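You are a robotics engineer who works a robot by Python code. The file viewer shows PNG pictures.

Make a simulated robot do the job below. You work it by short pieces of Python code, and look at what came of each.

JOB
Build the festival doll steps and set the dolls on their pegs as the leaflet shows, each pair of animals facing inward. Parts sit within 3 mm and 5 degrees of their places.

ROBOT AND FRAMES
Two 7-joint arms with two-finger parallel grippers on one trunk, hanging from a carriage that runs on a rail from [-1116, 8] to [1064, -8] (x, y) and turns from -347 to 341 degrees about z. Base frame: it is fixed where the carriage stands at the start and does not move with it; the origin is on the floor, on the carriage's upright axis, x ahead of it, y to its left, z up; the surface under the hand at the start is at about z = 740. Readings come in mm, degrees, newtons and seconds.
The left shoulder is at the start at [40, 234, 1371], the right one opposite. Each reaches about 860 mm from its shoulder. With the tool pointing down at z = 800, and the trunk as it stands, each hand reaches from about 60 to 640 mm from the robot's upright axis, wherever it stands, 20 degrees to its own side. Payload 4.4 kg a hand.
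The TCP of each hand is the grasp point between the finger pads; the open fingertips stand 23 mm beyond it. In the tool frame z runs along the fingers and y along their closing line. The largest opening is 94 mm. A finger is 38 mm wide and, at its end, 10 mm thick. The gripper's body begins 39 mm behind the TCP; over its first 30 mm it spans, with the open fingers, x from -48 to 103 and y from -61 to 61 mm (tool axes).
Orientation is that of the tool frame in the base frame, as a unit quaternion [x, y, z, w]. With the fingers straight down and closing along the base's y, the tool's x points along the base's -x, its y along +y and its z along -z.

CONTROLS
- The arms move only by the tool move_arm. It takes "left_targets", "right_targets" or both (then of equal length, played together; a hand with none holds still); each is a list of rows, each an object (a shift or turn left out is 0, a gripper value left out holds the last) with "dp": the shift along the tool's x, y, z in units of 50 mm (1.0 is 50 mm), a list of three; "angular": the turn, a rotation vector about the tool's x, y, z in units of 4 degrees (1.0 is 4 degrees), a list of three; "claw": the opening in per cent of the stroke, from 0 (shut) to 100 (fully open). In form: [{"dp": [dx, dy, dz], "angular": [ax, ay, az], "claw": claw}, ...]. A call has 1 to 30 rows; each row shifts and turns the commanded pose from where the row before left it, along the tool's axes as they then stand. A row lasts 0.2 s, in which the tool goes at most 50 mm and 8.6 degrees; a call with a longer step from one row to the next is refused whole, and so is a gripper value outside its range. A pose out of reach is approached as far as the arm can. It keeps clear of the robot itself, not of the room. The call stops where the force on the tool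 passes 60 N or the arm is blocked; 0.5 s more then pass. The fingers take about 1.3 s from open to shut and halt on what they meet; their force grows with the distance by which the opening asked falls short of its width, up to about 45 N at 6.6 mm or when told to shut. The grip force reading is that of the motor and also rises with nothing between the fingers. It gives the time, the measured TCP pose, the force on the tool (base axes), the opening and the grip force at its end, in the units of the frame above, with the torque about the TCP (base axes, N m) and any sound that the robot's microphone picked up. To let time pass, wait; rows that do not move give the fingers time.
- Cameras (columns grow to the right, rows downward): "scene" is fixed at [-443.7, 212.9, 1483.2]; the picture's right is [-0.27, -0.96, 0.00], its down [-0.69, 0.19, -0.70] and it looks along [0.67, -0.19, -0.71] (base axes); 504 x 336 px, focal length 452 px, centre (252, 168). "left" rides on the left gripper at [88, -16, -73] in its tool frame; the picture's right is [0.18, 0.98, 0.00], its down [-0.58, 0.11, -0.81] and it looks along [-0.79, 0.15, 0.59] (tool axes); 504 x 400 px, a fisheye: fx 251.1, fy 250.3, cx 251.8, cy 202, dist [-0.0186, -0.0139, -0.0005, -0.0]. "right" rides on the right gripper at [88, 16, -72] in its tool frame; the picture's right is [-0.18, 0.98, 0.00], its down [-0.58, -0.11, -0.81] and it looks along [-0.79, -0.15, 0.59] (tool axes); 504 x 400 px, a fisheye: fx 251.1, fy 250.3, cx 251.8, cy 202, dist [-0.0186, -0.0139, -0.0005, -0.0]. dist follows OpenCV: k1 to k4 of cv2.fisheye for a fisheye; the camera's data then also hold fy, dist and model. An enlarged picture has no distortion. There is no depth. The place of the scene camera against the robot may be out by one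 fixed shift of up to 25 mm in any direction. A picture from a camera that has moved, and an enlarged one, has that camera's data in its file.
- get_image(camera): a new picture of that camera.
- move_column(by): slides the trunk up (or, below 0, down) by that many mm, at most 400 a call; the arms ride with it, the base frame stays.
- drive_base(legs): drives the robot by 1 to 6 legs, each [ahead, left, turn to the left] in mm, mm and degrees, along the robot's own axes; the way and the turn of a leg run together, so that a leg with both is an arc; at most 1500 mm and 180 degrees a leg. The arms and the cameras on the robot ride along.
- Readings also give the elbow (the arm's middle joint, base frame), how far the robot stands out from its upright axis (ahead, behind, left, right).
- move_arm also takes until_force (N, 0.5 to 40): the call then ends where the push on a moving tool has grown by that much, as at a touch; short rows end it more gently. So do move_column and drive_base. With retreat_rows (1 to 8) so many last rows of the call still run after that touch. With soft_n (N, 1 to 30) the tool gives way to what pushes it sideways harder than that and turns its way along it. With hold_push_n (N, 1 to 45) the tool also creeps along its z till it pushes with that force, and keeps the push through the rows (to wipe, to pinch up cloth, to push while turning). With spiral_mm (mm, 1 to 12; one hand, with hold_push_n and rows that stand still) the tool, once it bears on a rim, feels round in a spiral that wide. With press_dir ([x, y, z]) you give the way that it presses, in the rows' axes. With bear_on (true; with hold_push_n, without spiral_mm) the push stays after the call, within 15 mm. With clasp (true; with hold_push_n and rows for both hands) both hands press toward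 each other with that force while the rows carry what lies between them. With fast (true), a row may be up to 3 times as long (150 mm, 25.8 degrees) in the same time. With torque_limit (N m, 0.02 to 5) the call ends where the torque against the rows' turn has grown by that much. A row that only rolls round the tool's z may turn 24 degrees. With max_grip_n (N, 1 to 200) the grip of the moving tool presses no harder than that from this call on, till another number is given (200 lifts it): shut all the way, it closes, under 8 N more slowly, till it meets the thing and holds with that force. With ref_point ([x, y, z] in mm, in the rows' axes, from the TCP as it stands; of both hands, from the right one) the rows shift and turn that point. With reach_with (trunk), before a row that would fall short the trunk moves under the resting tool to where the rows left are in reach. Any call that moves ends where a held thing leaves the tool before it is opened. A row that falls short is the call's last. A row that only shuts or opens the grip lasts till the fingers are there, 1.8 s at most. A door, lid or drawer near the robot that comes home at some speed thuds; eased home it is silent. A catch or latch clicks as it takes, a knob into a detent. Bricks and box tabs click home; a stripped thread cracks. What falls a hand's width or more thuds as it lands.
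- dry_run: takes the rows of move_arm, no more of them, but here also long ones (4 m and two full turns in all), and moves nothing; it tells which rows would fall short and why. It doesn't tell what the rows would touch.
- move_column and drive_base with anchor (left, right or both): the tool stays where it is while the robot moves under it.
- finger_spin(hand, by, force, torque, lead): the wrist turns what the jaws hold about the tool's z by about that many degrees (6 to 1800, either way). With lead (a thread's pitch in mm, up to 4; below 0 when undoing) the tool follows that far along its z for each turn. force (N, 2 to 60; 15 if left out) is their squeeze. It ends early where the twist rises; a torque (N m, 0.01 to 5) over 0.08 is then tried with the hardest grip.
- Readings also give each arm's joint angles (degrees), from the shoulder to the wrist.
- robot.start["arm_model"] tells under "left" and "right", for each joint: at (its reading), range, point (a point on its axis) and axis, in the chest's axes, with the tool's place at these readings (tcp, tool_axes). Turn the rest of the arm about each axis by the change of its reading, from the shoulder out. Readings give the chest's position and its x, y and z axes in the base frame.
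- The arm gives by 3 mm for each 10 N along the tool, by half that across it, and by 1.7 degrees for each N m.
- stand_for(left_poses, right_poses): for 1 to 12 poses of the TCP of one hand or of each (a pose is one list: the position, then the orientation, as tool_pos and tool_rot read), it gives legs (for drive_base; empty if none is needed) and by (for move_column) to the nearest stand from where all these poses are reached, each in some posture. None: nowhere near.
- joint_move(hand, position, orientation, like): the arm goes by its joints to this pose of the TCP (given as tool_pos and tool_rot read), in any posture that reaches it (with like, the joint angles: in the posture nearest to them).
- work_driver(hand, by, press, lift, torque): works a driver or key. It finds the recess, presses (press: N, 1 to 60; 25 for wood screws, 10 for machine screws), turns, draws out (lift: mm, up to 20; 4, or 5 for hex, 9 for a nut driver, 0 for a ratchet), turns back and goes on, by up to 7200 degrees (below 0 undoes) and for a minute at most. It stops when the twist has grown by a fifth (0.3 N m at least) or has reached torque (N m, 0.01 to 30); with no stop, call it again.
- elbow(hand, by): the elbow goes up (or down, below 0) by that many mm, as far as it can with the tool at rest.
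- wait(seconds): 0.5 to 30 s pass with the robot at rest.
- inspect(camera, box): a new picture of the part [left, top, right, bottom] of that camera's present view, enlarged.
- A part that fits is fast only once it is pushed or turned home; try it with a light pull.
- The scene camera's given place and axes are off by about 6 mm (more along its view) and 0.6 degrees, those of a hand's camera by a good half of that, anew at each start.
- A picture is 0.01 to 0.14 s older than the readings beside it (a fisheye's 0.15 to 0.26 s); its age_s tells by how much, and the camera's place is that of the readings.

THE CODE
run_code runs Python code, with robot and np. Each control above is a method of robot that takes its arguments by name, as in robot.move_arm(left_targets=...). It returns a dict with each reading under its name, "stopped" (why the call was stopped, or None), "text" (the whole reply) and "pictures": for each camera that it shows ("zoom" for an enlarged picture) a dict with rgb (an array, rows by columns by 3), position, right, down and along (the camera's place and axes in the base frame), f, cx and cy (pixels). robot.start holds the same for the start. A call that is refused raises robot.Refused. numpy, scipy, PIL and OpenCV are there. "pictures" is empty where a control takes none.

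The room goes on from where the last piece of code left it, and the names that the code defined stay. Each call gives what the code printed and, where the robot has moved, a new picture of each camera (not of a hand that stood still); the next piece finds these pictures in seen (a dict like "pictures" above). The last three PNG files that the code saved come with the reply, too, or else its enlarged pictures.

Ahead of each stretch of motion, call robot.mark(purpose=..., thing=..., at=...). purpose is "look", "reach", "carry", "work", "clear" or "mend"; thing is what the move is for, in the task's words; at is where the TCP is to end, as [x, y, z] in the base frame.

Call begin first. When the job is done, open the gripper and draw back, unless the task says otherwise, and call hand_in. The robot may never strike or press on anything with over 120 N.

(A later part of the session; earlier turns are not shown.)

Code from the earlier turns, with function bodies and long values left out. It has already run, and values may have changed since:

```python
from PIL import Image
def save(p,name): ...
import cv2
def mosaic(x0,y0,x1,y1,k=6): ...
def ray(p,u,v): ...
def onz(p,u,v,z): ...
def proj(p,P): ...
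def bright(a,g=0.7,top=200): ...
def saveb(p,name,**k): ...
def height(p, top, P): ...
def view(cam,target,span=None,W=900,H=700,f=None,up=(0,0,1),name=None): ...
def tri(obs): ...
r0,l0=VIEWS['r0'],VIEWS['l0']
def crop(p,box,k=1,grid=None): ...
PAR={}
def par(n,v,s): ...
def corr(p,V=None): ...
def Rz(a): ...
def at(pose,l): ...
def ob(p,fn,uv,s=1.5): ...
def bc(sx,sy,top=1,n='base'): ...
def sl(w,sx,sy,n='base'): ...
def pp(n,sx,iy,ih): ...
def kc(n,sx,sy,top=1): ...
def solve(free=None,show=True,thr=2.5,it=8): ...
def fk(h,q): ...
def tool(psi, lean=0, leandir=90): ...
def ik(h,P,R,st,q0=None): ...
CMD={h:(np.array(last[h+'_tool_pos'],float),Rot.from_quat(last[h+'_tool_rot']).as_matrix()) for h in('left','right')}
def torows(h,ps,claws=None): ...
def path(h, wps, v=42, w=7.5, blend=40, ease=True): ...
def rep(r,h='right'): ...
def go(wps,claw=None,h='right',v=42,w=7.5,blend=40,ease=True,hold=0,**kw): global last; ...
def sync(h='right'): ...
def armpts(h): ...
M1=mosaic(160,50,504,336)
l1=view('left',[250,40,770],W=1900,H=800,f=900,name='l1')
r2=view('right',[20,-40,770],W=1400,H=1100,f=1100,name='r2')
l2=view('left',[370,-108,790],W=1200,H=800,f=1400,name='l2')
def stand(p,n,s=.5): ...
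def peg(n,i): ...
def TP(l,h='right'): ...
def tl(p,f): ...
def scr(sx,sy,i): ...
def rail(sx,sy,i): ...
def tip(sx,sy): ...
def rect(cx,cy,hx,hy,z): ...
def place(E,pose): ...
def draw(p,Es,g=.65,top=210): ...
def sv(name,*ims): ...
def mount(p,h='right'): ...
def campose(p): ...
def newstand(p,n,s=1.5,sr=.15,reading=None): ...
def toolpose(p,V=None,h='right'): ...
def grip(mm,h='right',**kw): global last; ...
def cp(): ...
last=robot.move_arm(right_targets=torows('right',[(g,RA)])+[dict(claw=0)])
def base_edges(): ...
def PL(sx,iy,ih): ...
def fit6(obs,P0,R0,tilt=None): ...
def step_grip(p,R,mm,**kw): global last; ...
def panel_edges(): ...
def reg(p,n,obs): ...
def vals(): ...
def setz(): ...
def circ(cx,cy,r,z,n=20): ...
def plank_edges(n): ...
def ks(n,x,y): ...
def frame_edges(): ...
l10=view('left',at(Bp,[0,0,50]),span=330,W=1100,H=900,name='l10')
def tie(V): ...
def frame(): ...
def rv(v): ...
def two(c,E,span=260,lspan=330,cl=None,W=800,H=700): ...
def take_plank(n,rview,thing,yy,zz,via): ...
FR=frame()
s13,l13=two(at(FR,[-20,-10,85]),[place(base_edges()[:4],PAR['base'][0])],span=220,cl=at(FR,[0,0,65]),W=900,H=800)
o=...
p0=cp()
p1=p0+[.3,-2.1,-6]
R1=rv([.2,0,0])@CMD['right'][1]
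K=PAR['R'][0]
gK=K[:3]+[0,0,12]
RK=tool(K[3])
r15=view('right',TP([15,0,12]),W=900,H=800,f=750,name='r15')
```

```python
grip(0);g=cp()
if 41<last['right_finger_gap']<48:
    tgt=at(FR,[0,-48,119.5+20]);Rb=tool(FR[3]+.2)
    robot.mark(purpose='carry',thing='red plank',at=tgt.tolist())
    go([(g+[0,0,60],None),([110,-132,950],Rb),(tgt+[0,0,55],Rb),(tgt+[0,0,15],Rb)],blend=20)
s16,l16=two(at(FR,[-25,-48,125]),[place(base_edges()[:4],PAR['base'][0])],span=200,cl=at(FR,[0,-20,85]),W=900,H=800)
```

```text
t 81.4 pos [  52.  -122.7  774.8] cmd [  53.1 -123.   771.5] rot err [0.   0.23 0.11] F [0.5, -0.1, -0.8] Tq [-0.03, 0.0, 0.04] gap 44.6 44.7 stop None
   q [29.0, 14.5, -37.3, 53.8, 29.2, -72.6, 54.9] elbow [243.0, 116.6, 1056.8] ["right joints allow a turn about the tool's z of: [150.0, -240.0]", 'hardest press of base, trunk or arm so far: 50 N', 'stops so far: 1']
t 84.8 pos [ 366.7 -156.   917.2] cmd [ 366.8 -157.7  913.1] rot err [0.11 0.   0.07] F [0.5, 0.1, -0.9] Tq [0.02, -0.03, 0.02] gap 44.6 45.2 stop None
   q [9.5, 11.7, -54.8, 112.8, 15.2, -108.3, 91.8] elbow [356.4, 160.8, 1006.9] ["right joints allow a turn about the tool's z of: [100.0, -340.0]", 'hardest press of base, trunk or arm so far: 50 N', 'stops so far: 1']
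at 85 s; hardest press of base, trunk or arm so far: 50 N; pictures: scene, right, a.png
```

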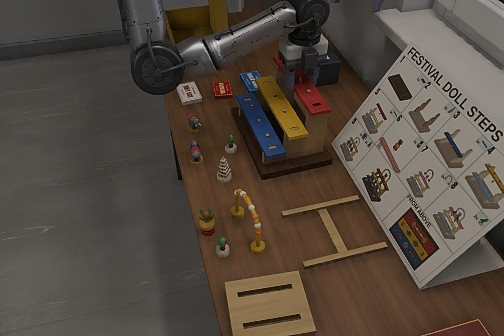

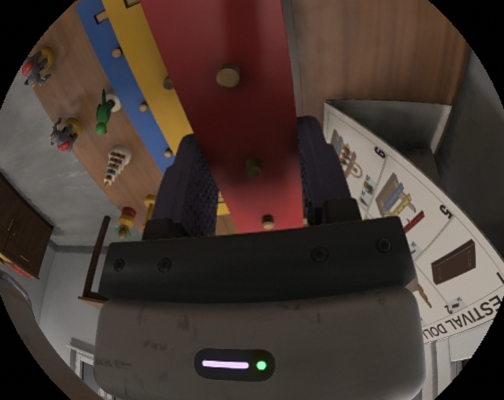

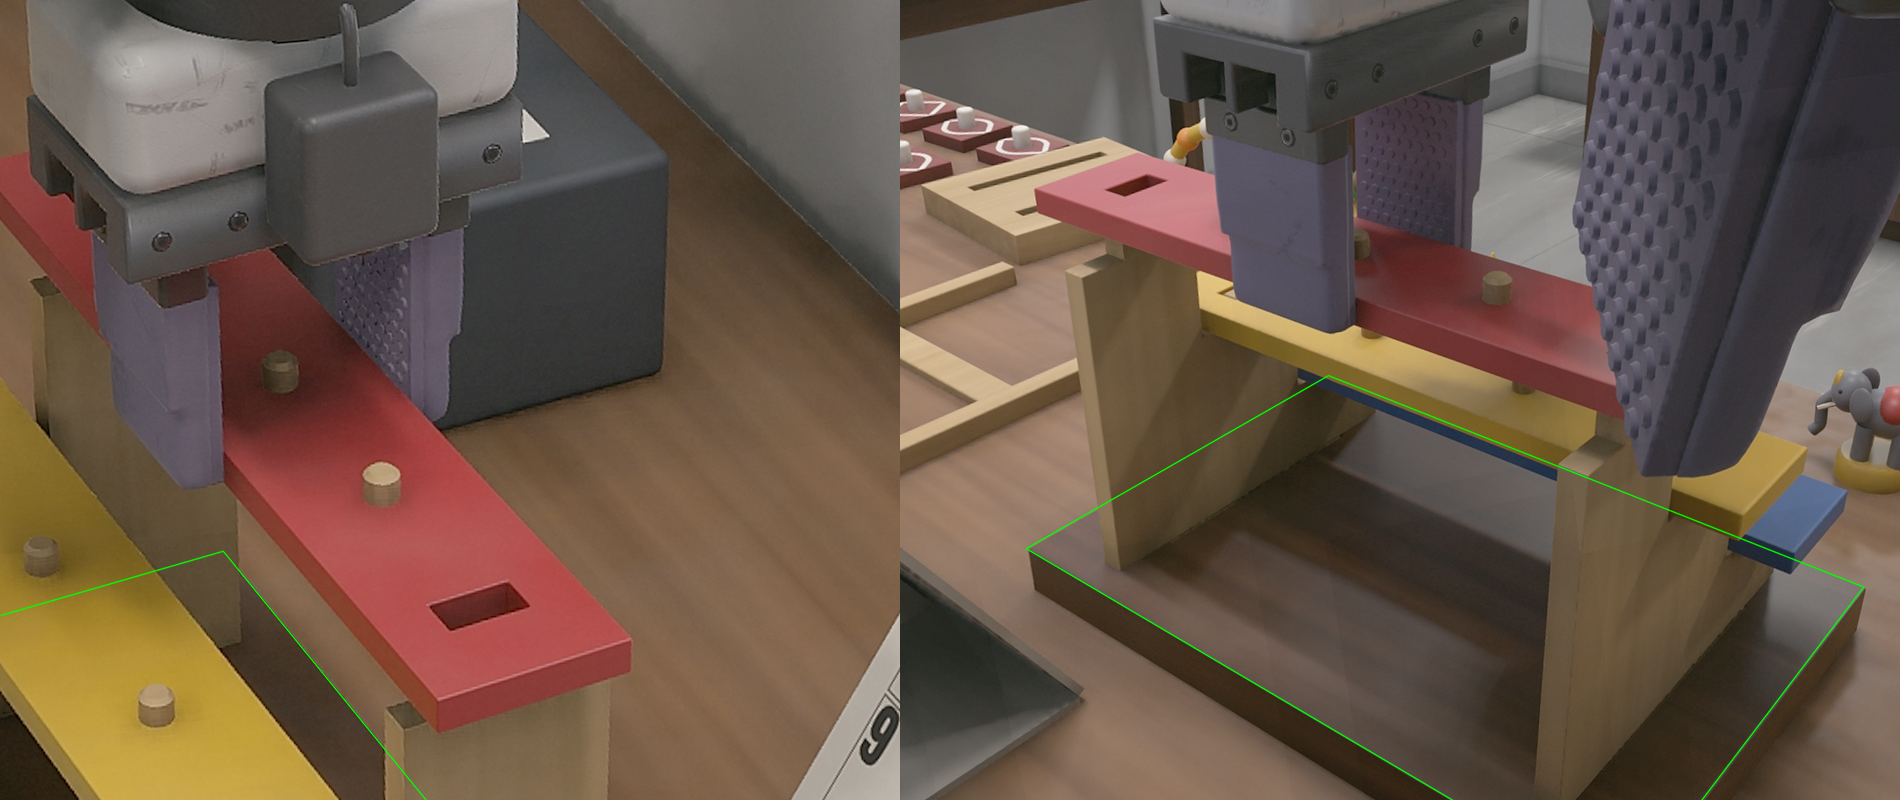

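```python
reg(l16,'l16',[(bc(-1,-1),(129,550)),(bc(1,1),(965,589)),(pp('N',-1,3,3),(165,269)),(pp('N',1,3,3),(183,278)),(pp('N',1,3,0),(221,571)),(pp('F',-1,3,3),(659,463)),(pp('F',1,3,3),(688,477))])
o=[(s16,l,uv) for l,uv in [([-120,23,0],(438,701)),([-120,-23,0],(631,639)),([-120,23,-8],(438,733)),([-120,-23,-8],(630,669)),([-90,9.6,0],(429,605)),([-90,-9.6,0],(508,581)),([-100,-9.6,0],(530,606)),([-100,9.6,0],(449,631)),([-50,0,6.8],(381,472)),([0,0,6.8],(280,359))]]
o+=[(l16,l,uv) for l,uv in [([-120,23,0],(239,152)),([-120,-23,0],(135,188)),([-120,-23,-8],(138,211)),([-100,9.6,0],(247,174)),([-90,9.6,0],(268,181)),([-100,-9.6,0],(205,189)),([-90,-9.6,0],(226,197)),([50,0,6.8],(597,277))]]
P0=at(FR,[0,-48,127.5]);Pn,Rn=fit6(o,P0,Rz(FR[3]),tilt=.15);e=P0-Pn
if np.hypot(*e[:2])<4 and 12<-e[2]<22:
    p0=cp();p1=p0+[e[0],e[1],e[2]+10]
    robot.mark(purpose='carry',thing='red plank',at=at(FR,[0,-48,142]).tolist())
    go([(p1,None),(p1+[0,0,-13],None)],v=3.2,blend=0,ease=False,until_force=9)
    s17,l17=two(at(FR,[-25,-48,120]),[place(plank_edges('R'),np.r_[P0,FR[3]])],span=220,cl=at(FR,[0,-20,85]),W=700,H=600)
```

```text
reg [ 0.31 -0.54  0.38  0.09  0.11  0.23] [-1.1 -1.1  0.1 -0.9  0.3  1.5 -0.9 -0.9  0.2  0.5  0.1  1.5  0.8 -0.9]
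offset from target [ 0.76  2.95 14.3  -0.04  0.01  0.3 ] res [-1.1 -0.2  1.7  0.2 -1.3 -1.2  1.7  0.9 -1.8  0.9 -0.3  0.3  0.3  0.1  0.4  0.1  0.3 -0.7 -0.1 -0.3 -0.8  0.3 -1.4 -0.1 -1.1 -0.4  1.4  0.2  0.7 -0.5 -0.1
  0.8 -0.7 -0.5  1.5  0.2 -0.2  0.1]
t 86.2 pos [ 364.9 -158.9  910.1] cmd [ 366.1 -160.7  895.8] rot err [ 0.45  0.35 -0.16] F [-0.6, 1.8, 1.5] Tq [0.05, 0.04, -0.01] gap 44.6 44.4 stop stopped in row 4 (right hand): the force on the tool changed by as much as was asked; the commanded pose now lies on the row's line, as far along as the tool got
   q [9.8, 11.1, -54.9, 111.2, 14.7, -107.6, 91.5] elbow [354.9, 157.4, 1004.3] ["right joints allow a turn about the tool's z of: [100.0, -330.0]", 'hardest press of base, trunk or arm so far: 50 N', 'stops so far: 1', "stopped in row 4 (right hand): the force on the tool changed by as much as was asked; the commanded pose now lies on the row's line, as far along as the tool got"]
at 86 s; hardest press of base, trunk or arm so far: 50 N; pictures: scene, right, a.png
```

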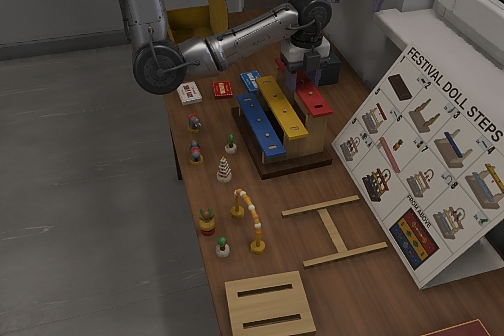

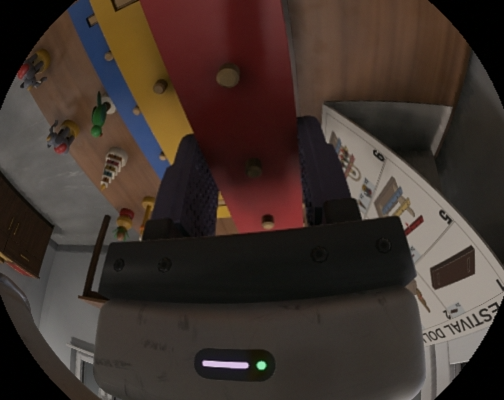

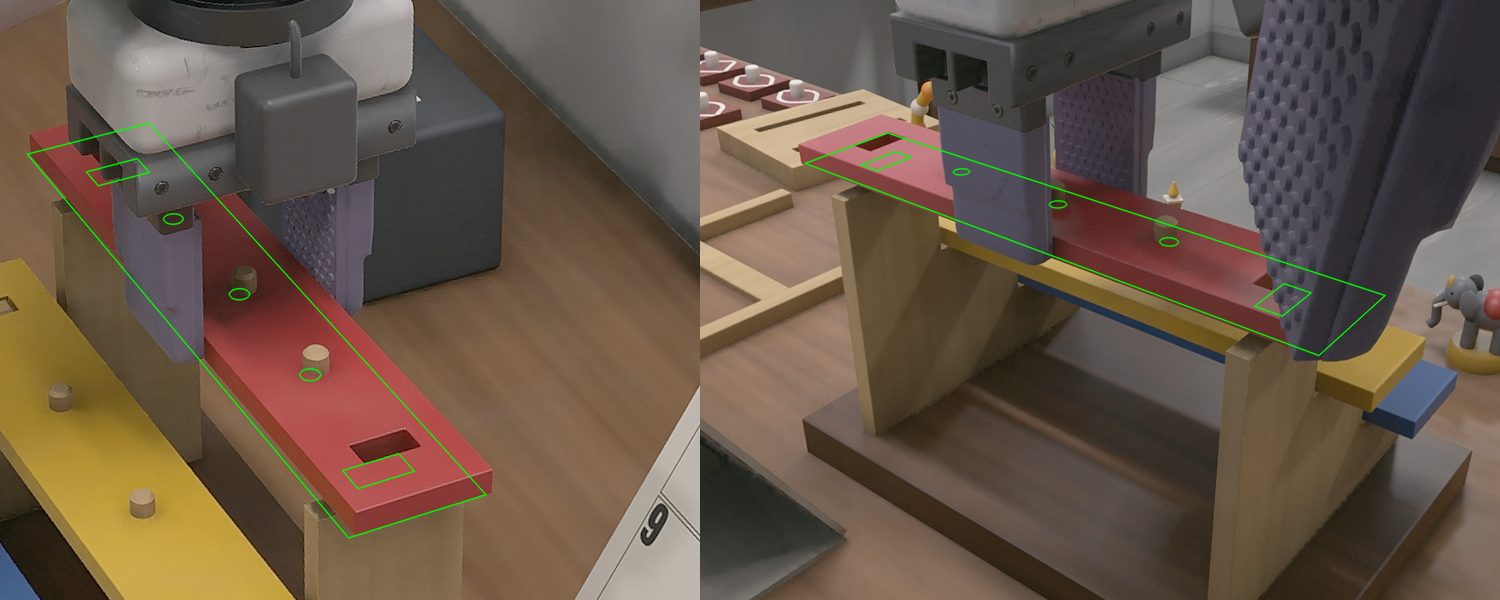

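```python
s18=view('scene',at(FR,[-10,-48,125]),span=190,W=1000,H=950);l18=view('left',at(FR,[-10,-48,125]),span=240,W=1100,H=700);l18['stand']='m_l16'
r18=view('right',TP([50,-35,35]),W=900,H=800,f=700,name='r18');newstand(r18,'r18',1)
E=[place(plank_edges('R'),np.r_[P0+[0,0,7],FR[3]]),frame_edges(),place(plank_edges('Y'),np.r_[at(FR,[0,2,85.5]),FR[3]])]
sv('a.png',draw(s18,E),draw(l18,E[:2]));sv('b.png',draw(r18,[E[0],E[2]]))
```

```text
at 86 s; hardest press of base, trunk or arm so far: 50 N; pictures: b.png
```

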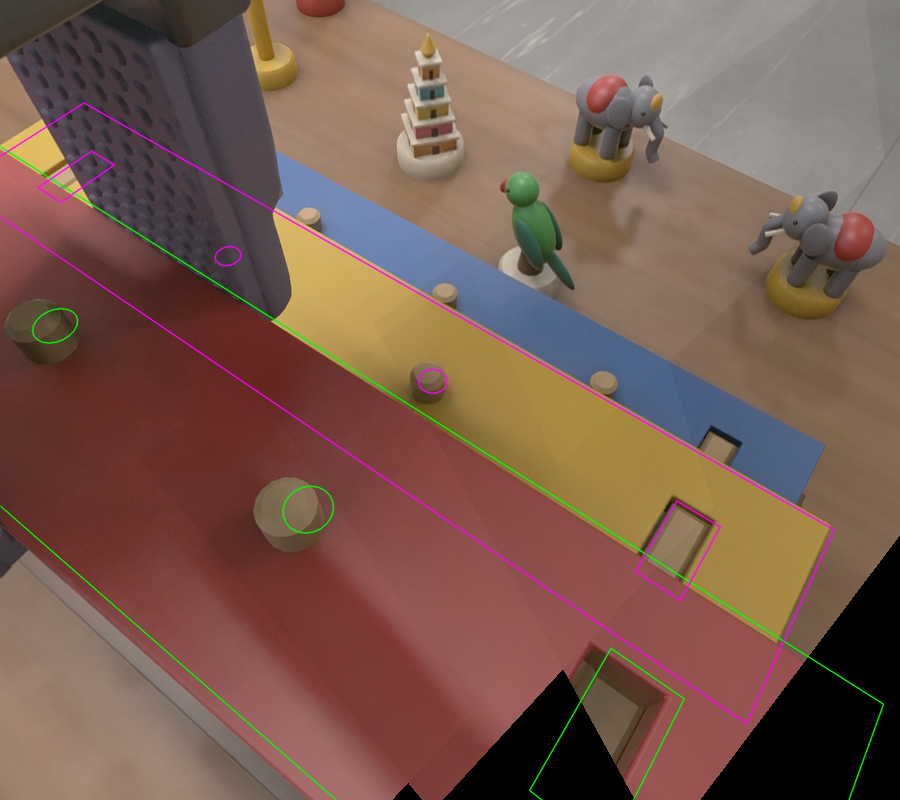

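View /workdir/runs/start0/a.png

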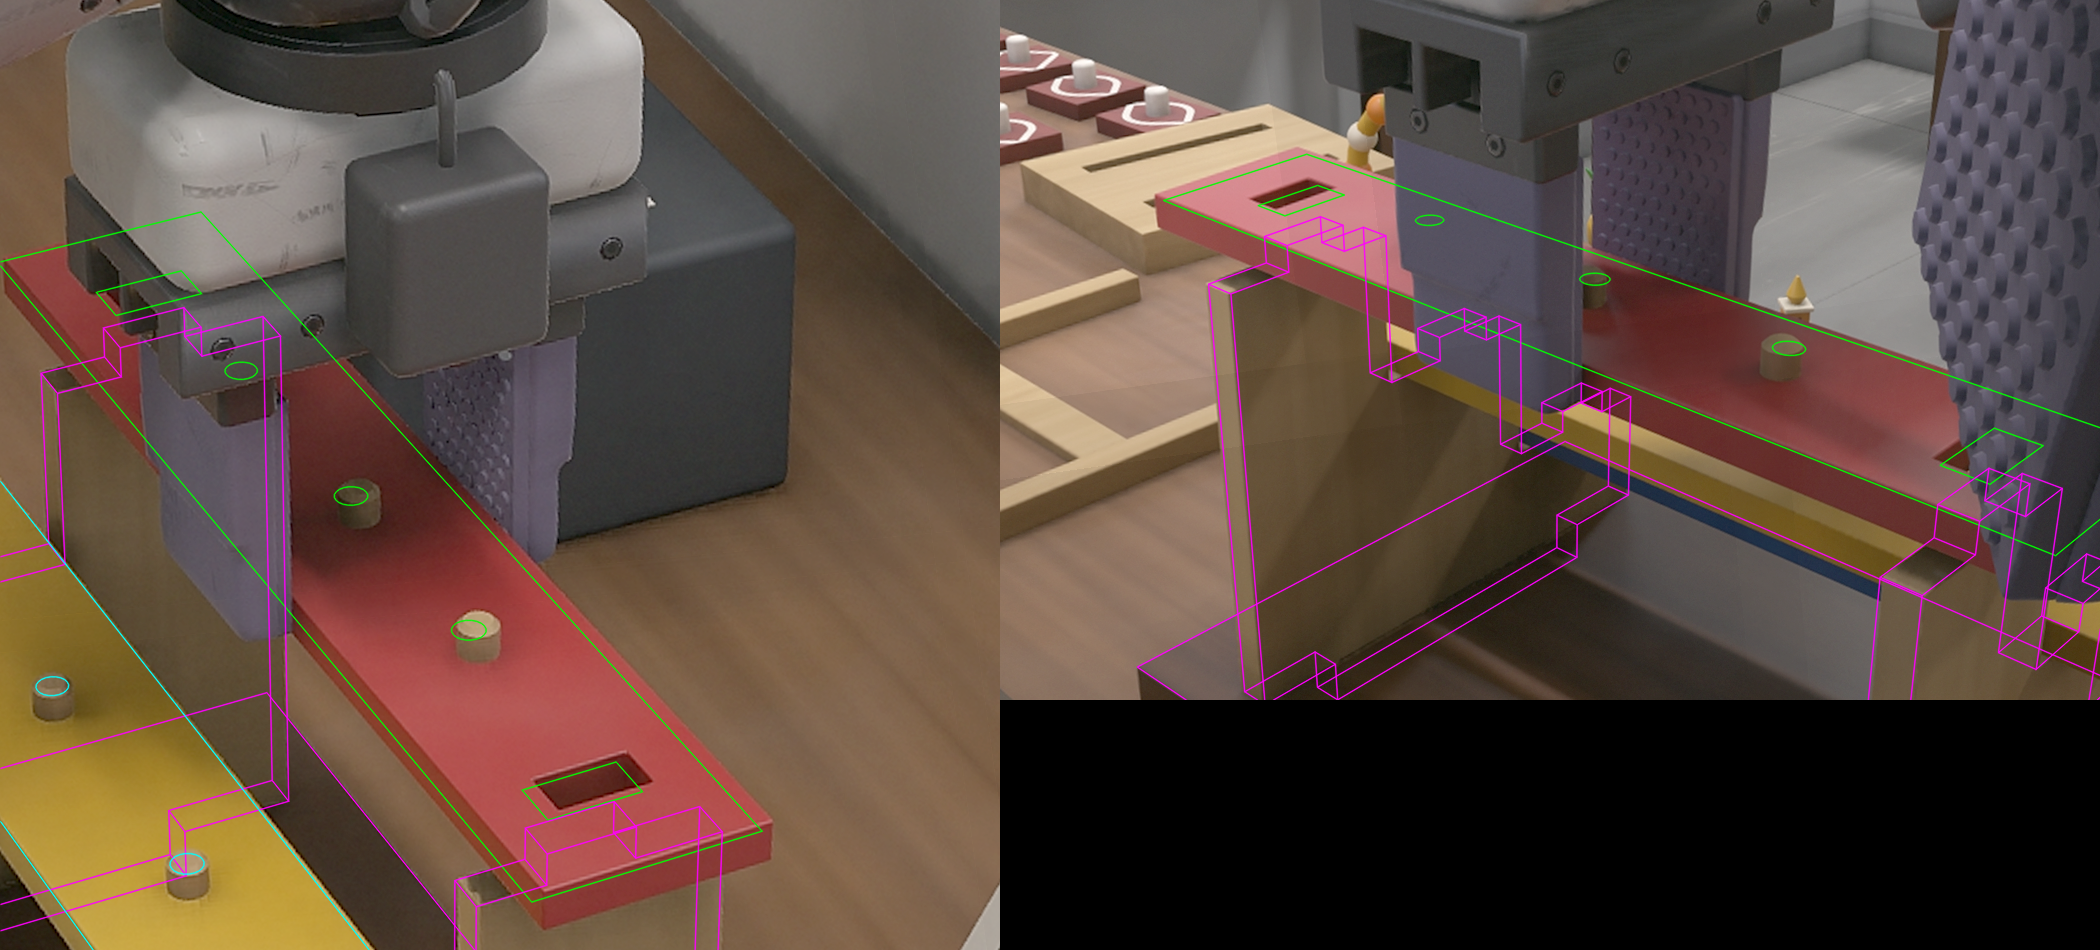

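```python
o=[(s18,l,uv) for l,uv in [([-120,23,0],(543,893)),([-120,-23,0],(772,822)),([-120,23,-8],(542,930)),([-120,-23,-8],(771,858)),([-90,9.6,0],(532,780)),([-90,-9.6,0],(625,752)),([-100,-9.6,0],(653,782)),([-100,9.6,0],(558,811)),([-50,0,6.8],(478,621)),([0,0,6.8],(359,488)),([120,23,0],(4,260))]]
o+=[(l18,l,uv) for l,uv in [([-120,23,0],(296,148)),([-120,-23,0],(154,194)),([-120,-23,-8],(157,224)),([-100,9.6,0],(310,178)),([-90,9.6,0],(337,188)),([-100,-9.6,0],(249,198)),([-90,-9.6,0],(277,208)),([50,0,6.8],(781,344))]]
Pn,Rn=fit6(o,P0,Rz(FR[3]))
```

```text
offset from target [-0.75 -1.47  8.54 -0.01  0.33  0.09] res [-0.5 -0.2  1.8 -0.5  0.2 -0.5  1.4 -0.2 -0.3  1.   1.7  0.6  0.2 -0.  -0.3 -0.2  0.4  1.3  0.6  1.3 -0.  -1.   3.1 -1.3  0.4 -1.2  0.4 -0.6  0.5  0.2  0.3
 -0.   1.   0.5 -0.2  0.9  1.6 -0.3]
at 86 s; hardest press of base, trunk or arm so far: 50 N; pictures: none, as the robot has not moved
```

```python
CMD['right']=(np.r_[cp()[:2],909.5],CMD['right'][1])
robot.mark(purpose='mend',thing='red plank',at=at(FR,[0,-48,143]).tolist())
p1=cp()+[.7,1.4,1.2];R1=rv([-.15,-.2,0])@CMD['right'][1]
go([(p1,R1)],ease=False,hold=1)
go([(p1+[0,0,-13],None)],v=2.6,ease=False,until_force=9)
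s17,l17=two(at(FR,[-25,-48,120]),[place(plank_edges('R'),np.r_[P0,FR[3]])],span=220,cl=at(FR,[0,-20,85]),W=700,H=600)
```

```text
t 86.6 pos [ 366.6 -158.3  911.1] cmd [ 366.8 -159.3  910.7] rot err [ 0.03  0.31 -0.16] F [-1.3, 0.8, -0.4] Tq [0.02, 0.06, -0.03] gap 44.6 44.6 stop None
   q [9.5, 11.3, -54.6, 111.7, 14.9, -107.2, 91.5] elbow [356.1, 159.7, 1005.8] ["right joints allow a turn about the tool's z of: [100.0, -340.0]", 'hardest press of base, trunk or arm so far: 50 N', 'stops so far: 1']
t 88.3 pos [ 366.7 -158.   902.8] cmd [ 366.8 -159.3  897.7] rot err [ 0.15  0.43 -0.27] F [-0.5, 2.1, 0.4] Tq [0.08, 0.05, -0.11] gap 44.6 45.2 stop stopped in row 5 (right hand): the force on the tool changed by as much as was asked; the commanded pose now lies on the row's line, as far along as the tool got
   q [9.1, 11.3, -54.8, 110.5, 14.3, -106.0, 91.4] elbow [357.7, 165.3, 1005.0] ["right joints allow a turn about the tool's z of: [100.0, -330.0]", 'hardest press of base, trunk or arm so far: 50 N', 'stops so far: 1', "stopped in row 5 (right hand): the force on the tool changed by as much as was asked; the commanded pose now lies on the row's line, as far along as the tool got"]
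at 88 s; hardest press of base, trunk or arm so far: 50 N; pictures: scene, right, a.png
```

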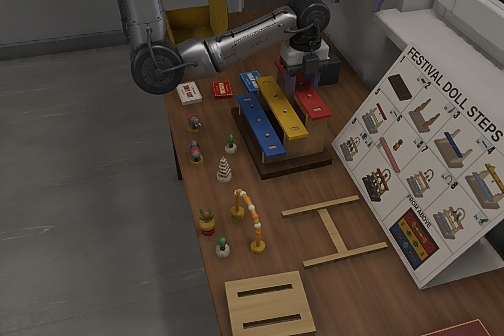

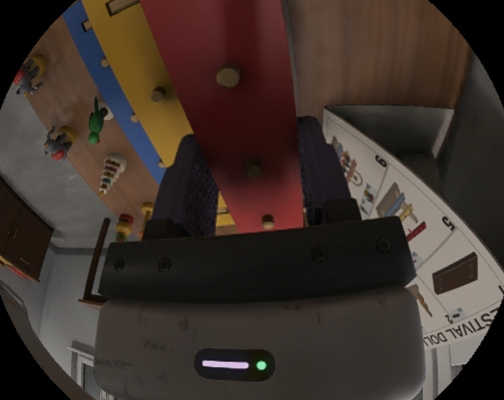

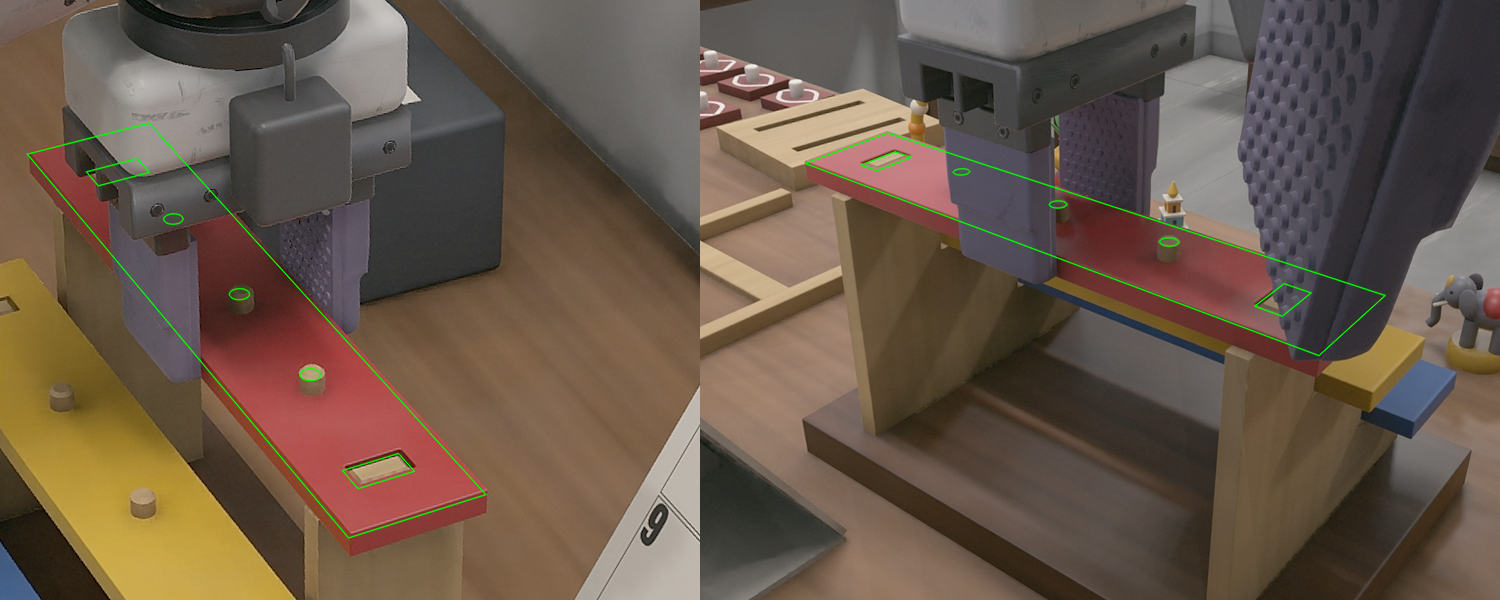

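```python
def sub(p,target,span,W=400,H=400,up=(0,0,1)):
    # re-aim a stored picture at a target (raw camera data kept, so corr() still applies)
    uv=proj(corr(p),target)[0];a=ray(p,*uv);f=W*np.linalg.norm(np.array(target)-p['position'])/span
    rt=np.cross(a,up);rt/=np.linalg.norm(rt);dn=np.cross(a,rt);q=dict(p);q.update(right=rt,down=dn,along=a,f=f,cx=W/2,cy=H/2)
    uu,vv=np.meshgrid(np.arange(W)+.5,np.arange(H)+.5);D=((uu-W/2)/f)[...,None]*rt+((vv-H/2)/f)[...,None]*dn+a
    px=proj(p,(p['position']+100*D).reshape(-1,3)).reshape(H,W,2).astype('float32')-.5
    q['rgb']=cv2.remap(p['rgb'],px[...,0],px[...,1],cv2.INTER_CUBIC);return q
tz=PAR['tz'][0][0];Mc=corr(M1)
D0={n:onz(Mc,*b,tz) for n,b in dict(tower=(386,764),p1=(427,599),p2=(377,1212),pot=(287,1083),el1=(208,477),el2=(218,666),a1=(463,983),a2=(589,1194)).items()};print(D0)
SV={}
SV['pot']=[sub(p,D0['pot']+[0,0,30],80,450,450) for p in(M1,l2,r2,l1)]
SV['p1']=[sub(p,D0['p1']+[0,0,26],70,450,450) for p in(M1,l2,r18,l1)]
SV['p2']=[sub(p,D0['p2']+[0,0,26],70,450,450) for p in(M1,l10,r2,l1)]
Image.fromarray(np.vstack([np.hstack([draw(q,[]) for q in SV[n]]) for n in('pot','p1','p2')])).save('a.png')
Hh2=cv2.getPerspectiveTransform(np.float32([[1506,943],[1678,1190],[1527,1325],[1372,1075]]),np.float32([[0,0],[1040,0],[1040,704],[0,704]]))
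Image.fromarray(bright(cv2.warpPerspective(M1['rgb'],Hh2,(1040,704),flags=cv2.INTER_CUBIC),.7,170)).save('b.png')
```

```text
{'tower': array([265.6,  55.3, 739.3]), 'p1': array([352.8,  17. , 739.3]), 'p2': array([ 65.2, 106.6, 739.3]), 'pot': array([125.5, 124.1, 739.3]), 'el1': array([453.4,  88.8, 739.3]), 'el2': array([336.6, 107.2, 739.3]), 'a1': array([152.2,  54.3, 739.3]), 'a2': array([ 53.1,  36.9, 739.3])}
at 88 s; hardest press of base, trunk or arm so far: 50 N; pictures: a.png, b.png
```

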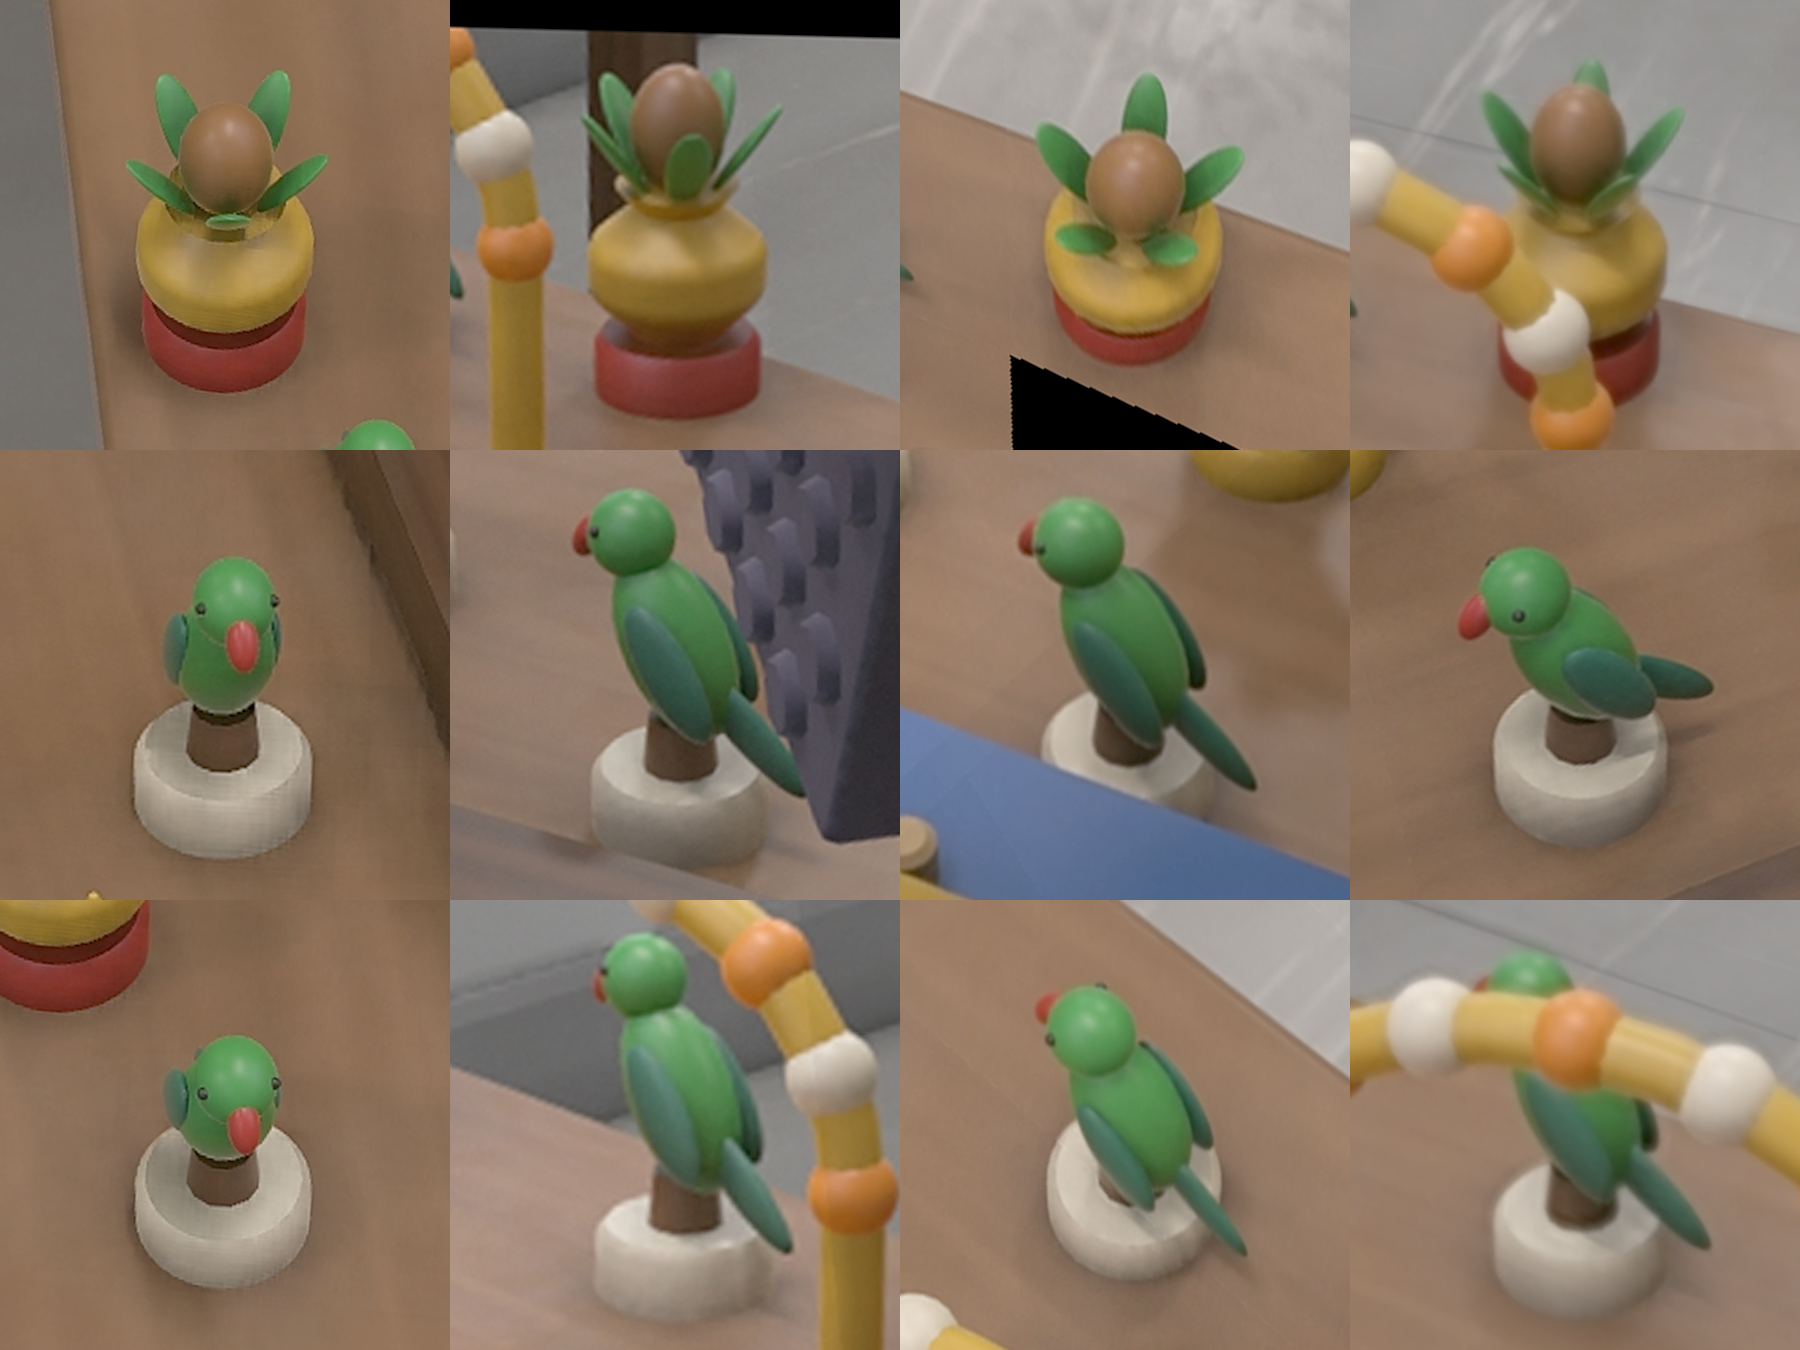

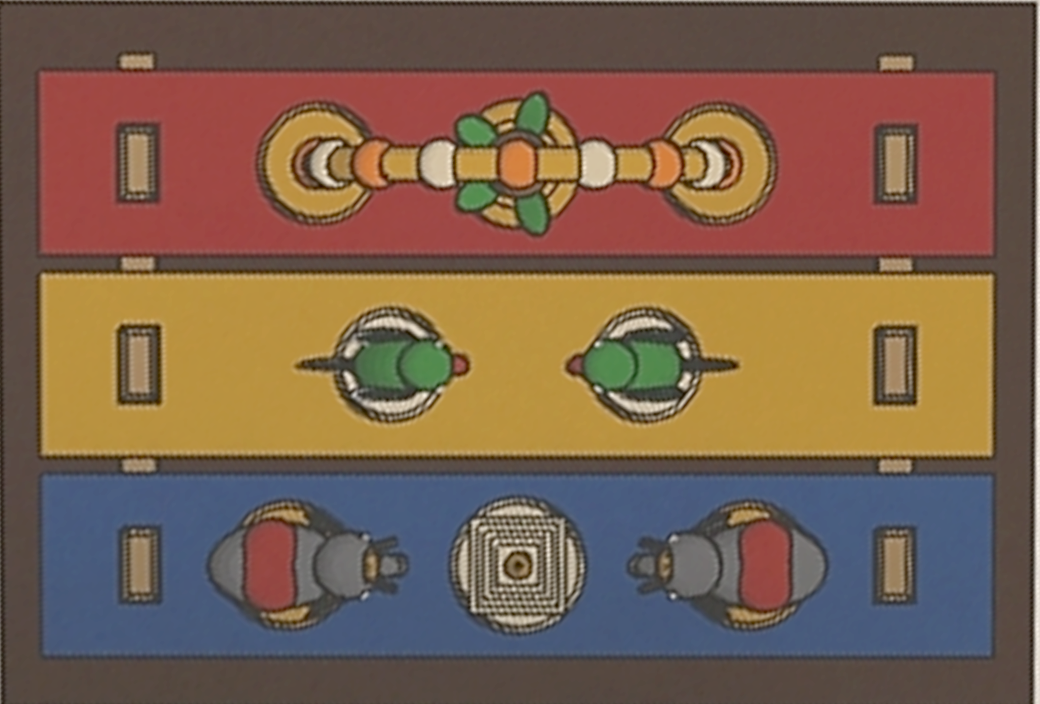

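```python
def tr(n,uvs): return tri([(corr(q),uv) for q,uv in zip(SV[n],uvs) if uv is not None])
def az(v): return round(float(np.degrees(np.arctan2(v[1],v[0]))),1)
Z=np.array([0,0,tz])
co,e=tr('pot',[(227,157),(228,122),(235,184),(228,143)]);print('coconut',co-Z,e);be,e=tr('pot',[(225,260),(228,270),(233,250),None]);print('belly',be-Z,e)
for uvs in [[(127,160),(276,68),(248,73),(243,59)],[(328,155),(132,114),None,None],[(163,71),(333,104),(344,148),(332,107)],[None,(158,71),(139,123),(135,92)]]:
    X,e=tr('pot',uvs);print('leaf',X-Z,e,az(X-co),np.hypot(*(X-co)[:2]))
for n,hd,bk,tl_,bs in [('p1',[(234,151),(182,82),(179,93),(176,142)],[(242,197),None,None,(123,166)],[None,(355,346),(355,340),(364,238)],[(223,301),(230,315),None,(230,290)]),('p2',[(234,180),(196,76),(191,131),None],[(244,231),None,(151,112),None],[None,(341,353),(347,356),(360,349)],[(223,277),(235,323),(234,277),None])]:
    Xs=[tr(n,u) for u in(hd,bk,tl_,bs)];print(n,[(X-Z,e) for X,e in Xs],az(Xs[0][0]-Xs[2][0]),az(Xs[1][0]-Xs[2][0]),az(Xs[1][0]-Xs[3][0]))
SV['el1']=[sub(p,D0['el1']+[-4,0,26],75,450,450) for p in(M1,l2,r18,l0)]
SV['el2']=[sub(p,D0['el2']+[4,0,26],75,450,450) for p in(M1,l1,r18)]+[sub(r0,D0['el1']+[-4,0,26],75,450,450)]
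SV['tower']=[sub(p,D0['tower']+[0,0,30],85,450,450) for p in(M1,l2,r18,l1)]
Image.fromarray(np.vstack([np.hstack([draw(q,[]) for q in SV[n]]) for n in('el1','el2','tower')])).save('a.png')
for a,b,c_ in [((523,897),(964,728),(545,249)),((549,946),(945,667),(492,263)),((497,865),(978,798),(603,251)),((591,1093),None,(452,347)),((459,883),None,(711,318)),((589,1177),(878,658),(495,415)),((462,968),None,(731,390))]:
    X,e=tri([(corr(p),uv) for p,uv in((M1,a),(r2,b),(l1,c_)) if uv]);print('arch',X-Z,e)
```

```text
coconut [126.4 123.9  49. ] [0.57, 0.68, 0.71, 0.32]
belly [126.2 124.1  20.7] [1.02, 0.87, 1.04]
leaf [122.3 141.8  54.1] [0.33, 0.22, 0.38, 0.49] 102.7 18.36398579274906
leaf [119.6 106.7  54.4] [0.21, 0.21] -111.6 18.508582536538647
leaf [142.2 133.8  54.3] [0.33, 0.12, 0.97, 0.62] 31.8 18.65209094501686
leaf [108.2 126.   54.1] [0.39, 0.6, 0.62] 173.5 18.27020243951007
p1 [(array([344.6,  17.6,  48.7]), [0.26, 0.16, 0.54, 0.43]), (array([336.7,  18.1,  46. ]), [0.1, 0.1]), (array([376.7,  15.7,  12.6]), [0.45, 0.49, 0.24]), (array([353.6,  17. ,   9.6]), [0.18, 0.31, 0.22])] 176.5 176.5 176.2
p2 [(array([ 57.9, 106.9,  48.4]), [0.36, 0.45, 0.13]), (array([ 50.1, 106.4,  45.1]), [0.05, 0.05]), (array([ 90. , 107.1,  11.5]), [0.21, 0.45, 0.58]), (array([ 67.2, 106.6,   9.8]), [0.43, 0.38, 0.31])] -179.5 -178.9 -179.3
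arch [103.4  45.3  97.3] [0.53, 0.52, 0.25]
arch [84.  41.9 93.6] [0.8, 0.39, 0.44]
arch [122.5  48.7  93.4] [0.54, 0.8, 0.56]
arch [54.  36.8 53.8] [0.21, 0.21]
arch [152.4  55.   53.8] [0.09, 0.09]
arch [54.  36.9  9.4] [0.6, 1.17, 1.02]
arch [152.   54.8   8.9] [0.25, 0.25]
at 88 s; hardest press of base, trunk or arm so far: 50 N; pictures: a.png
```

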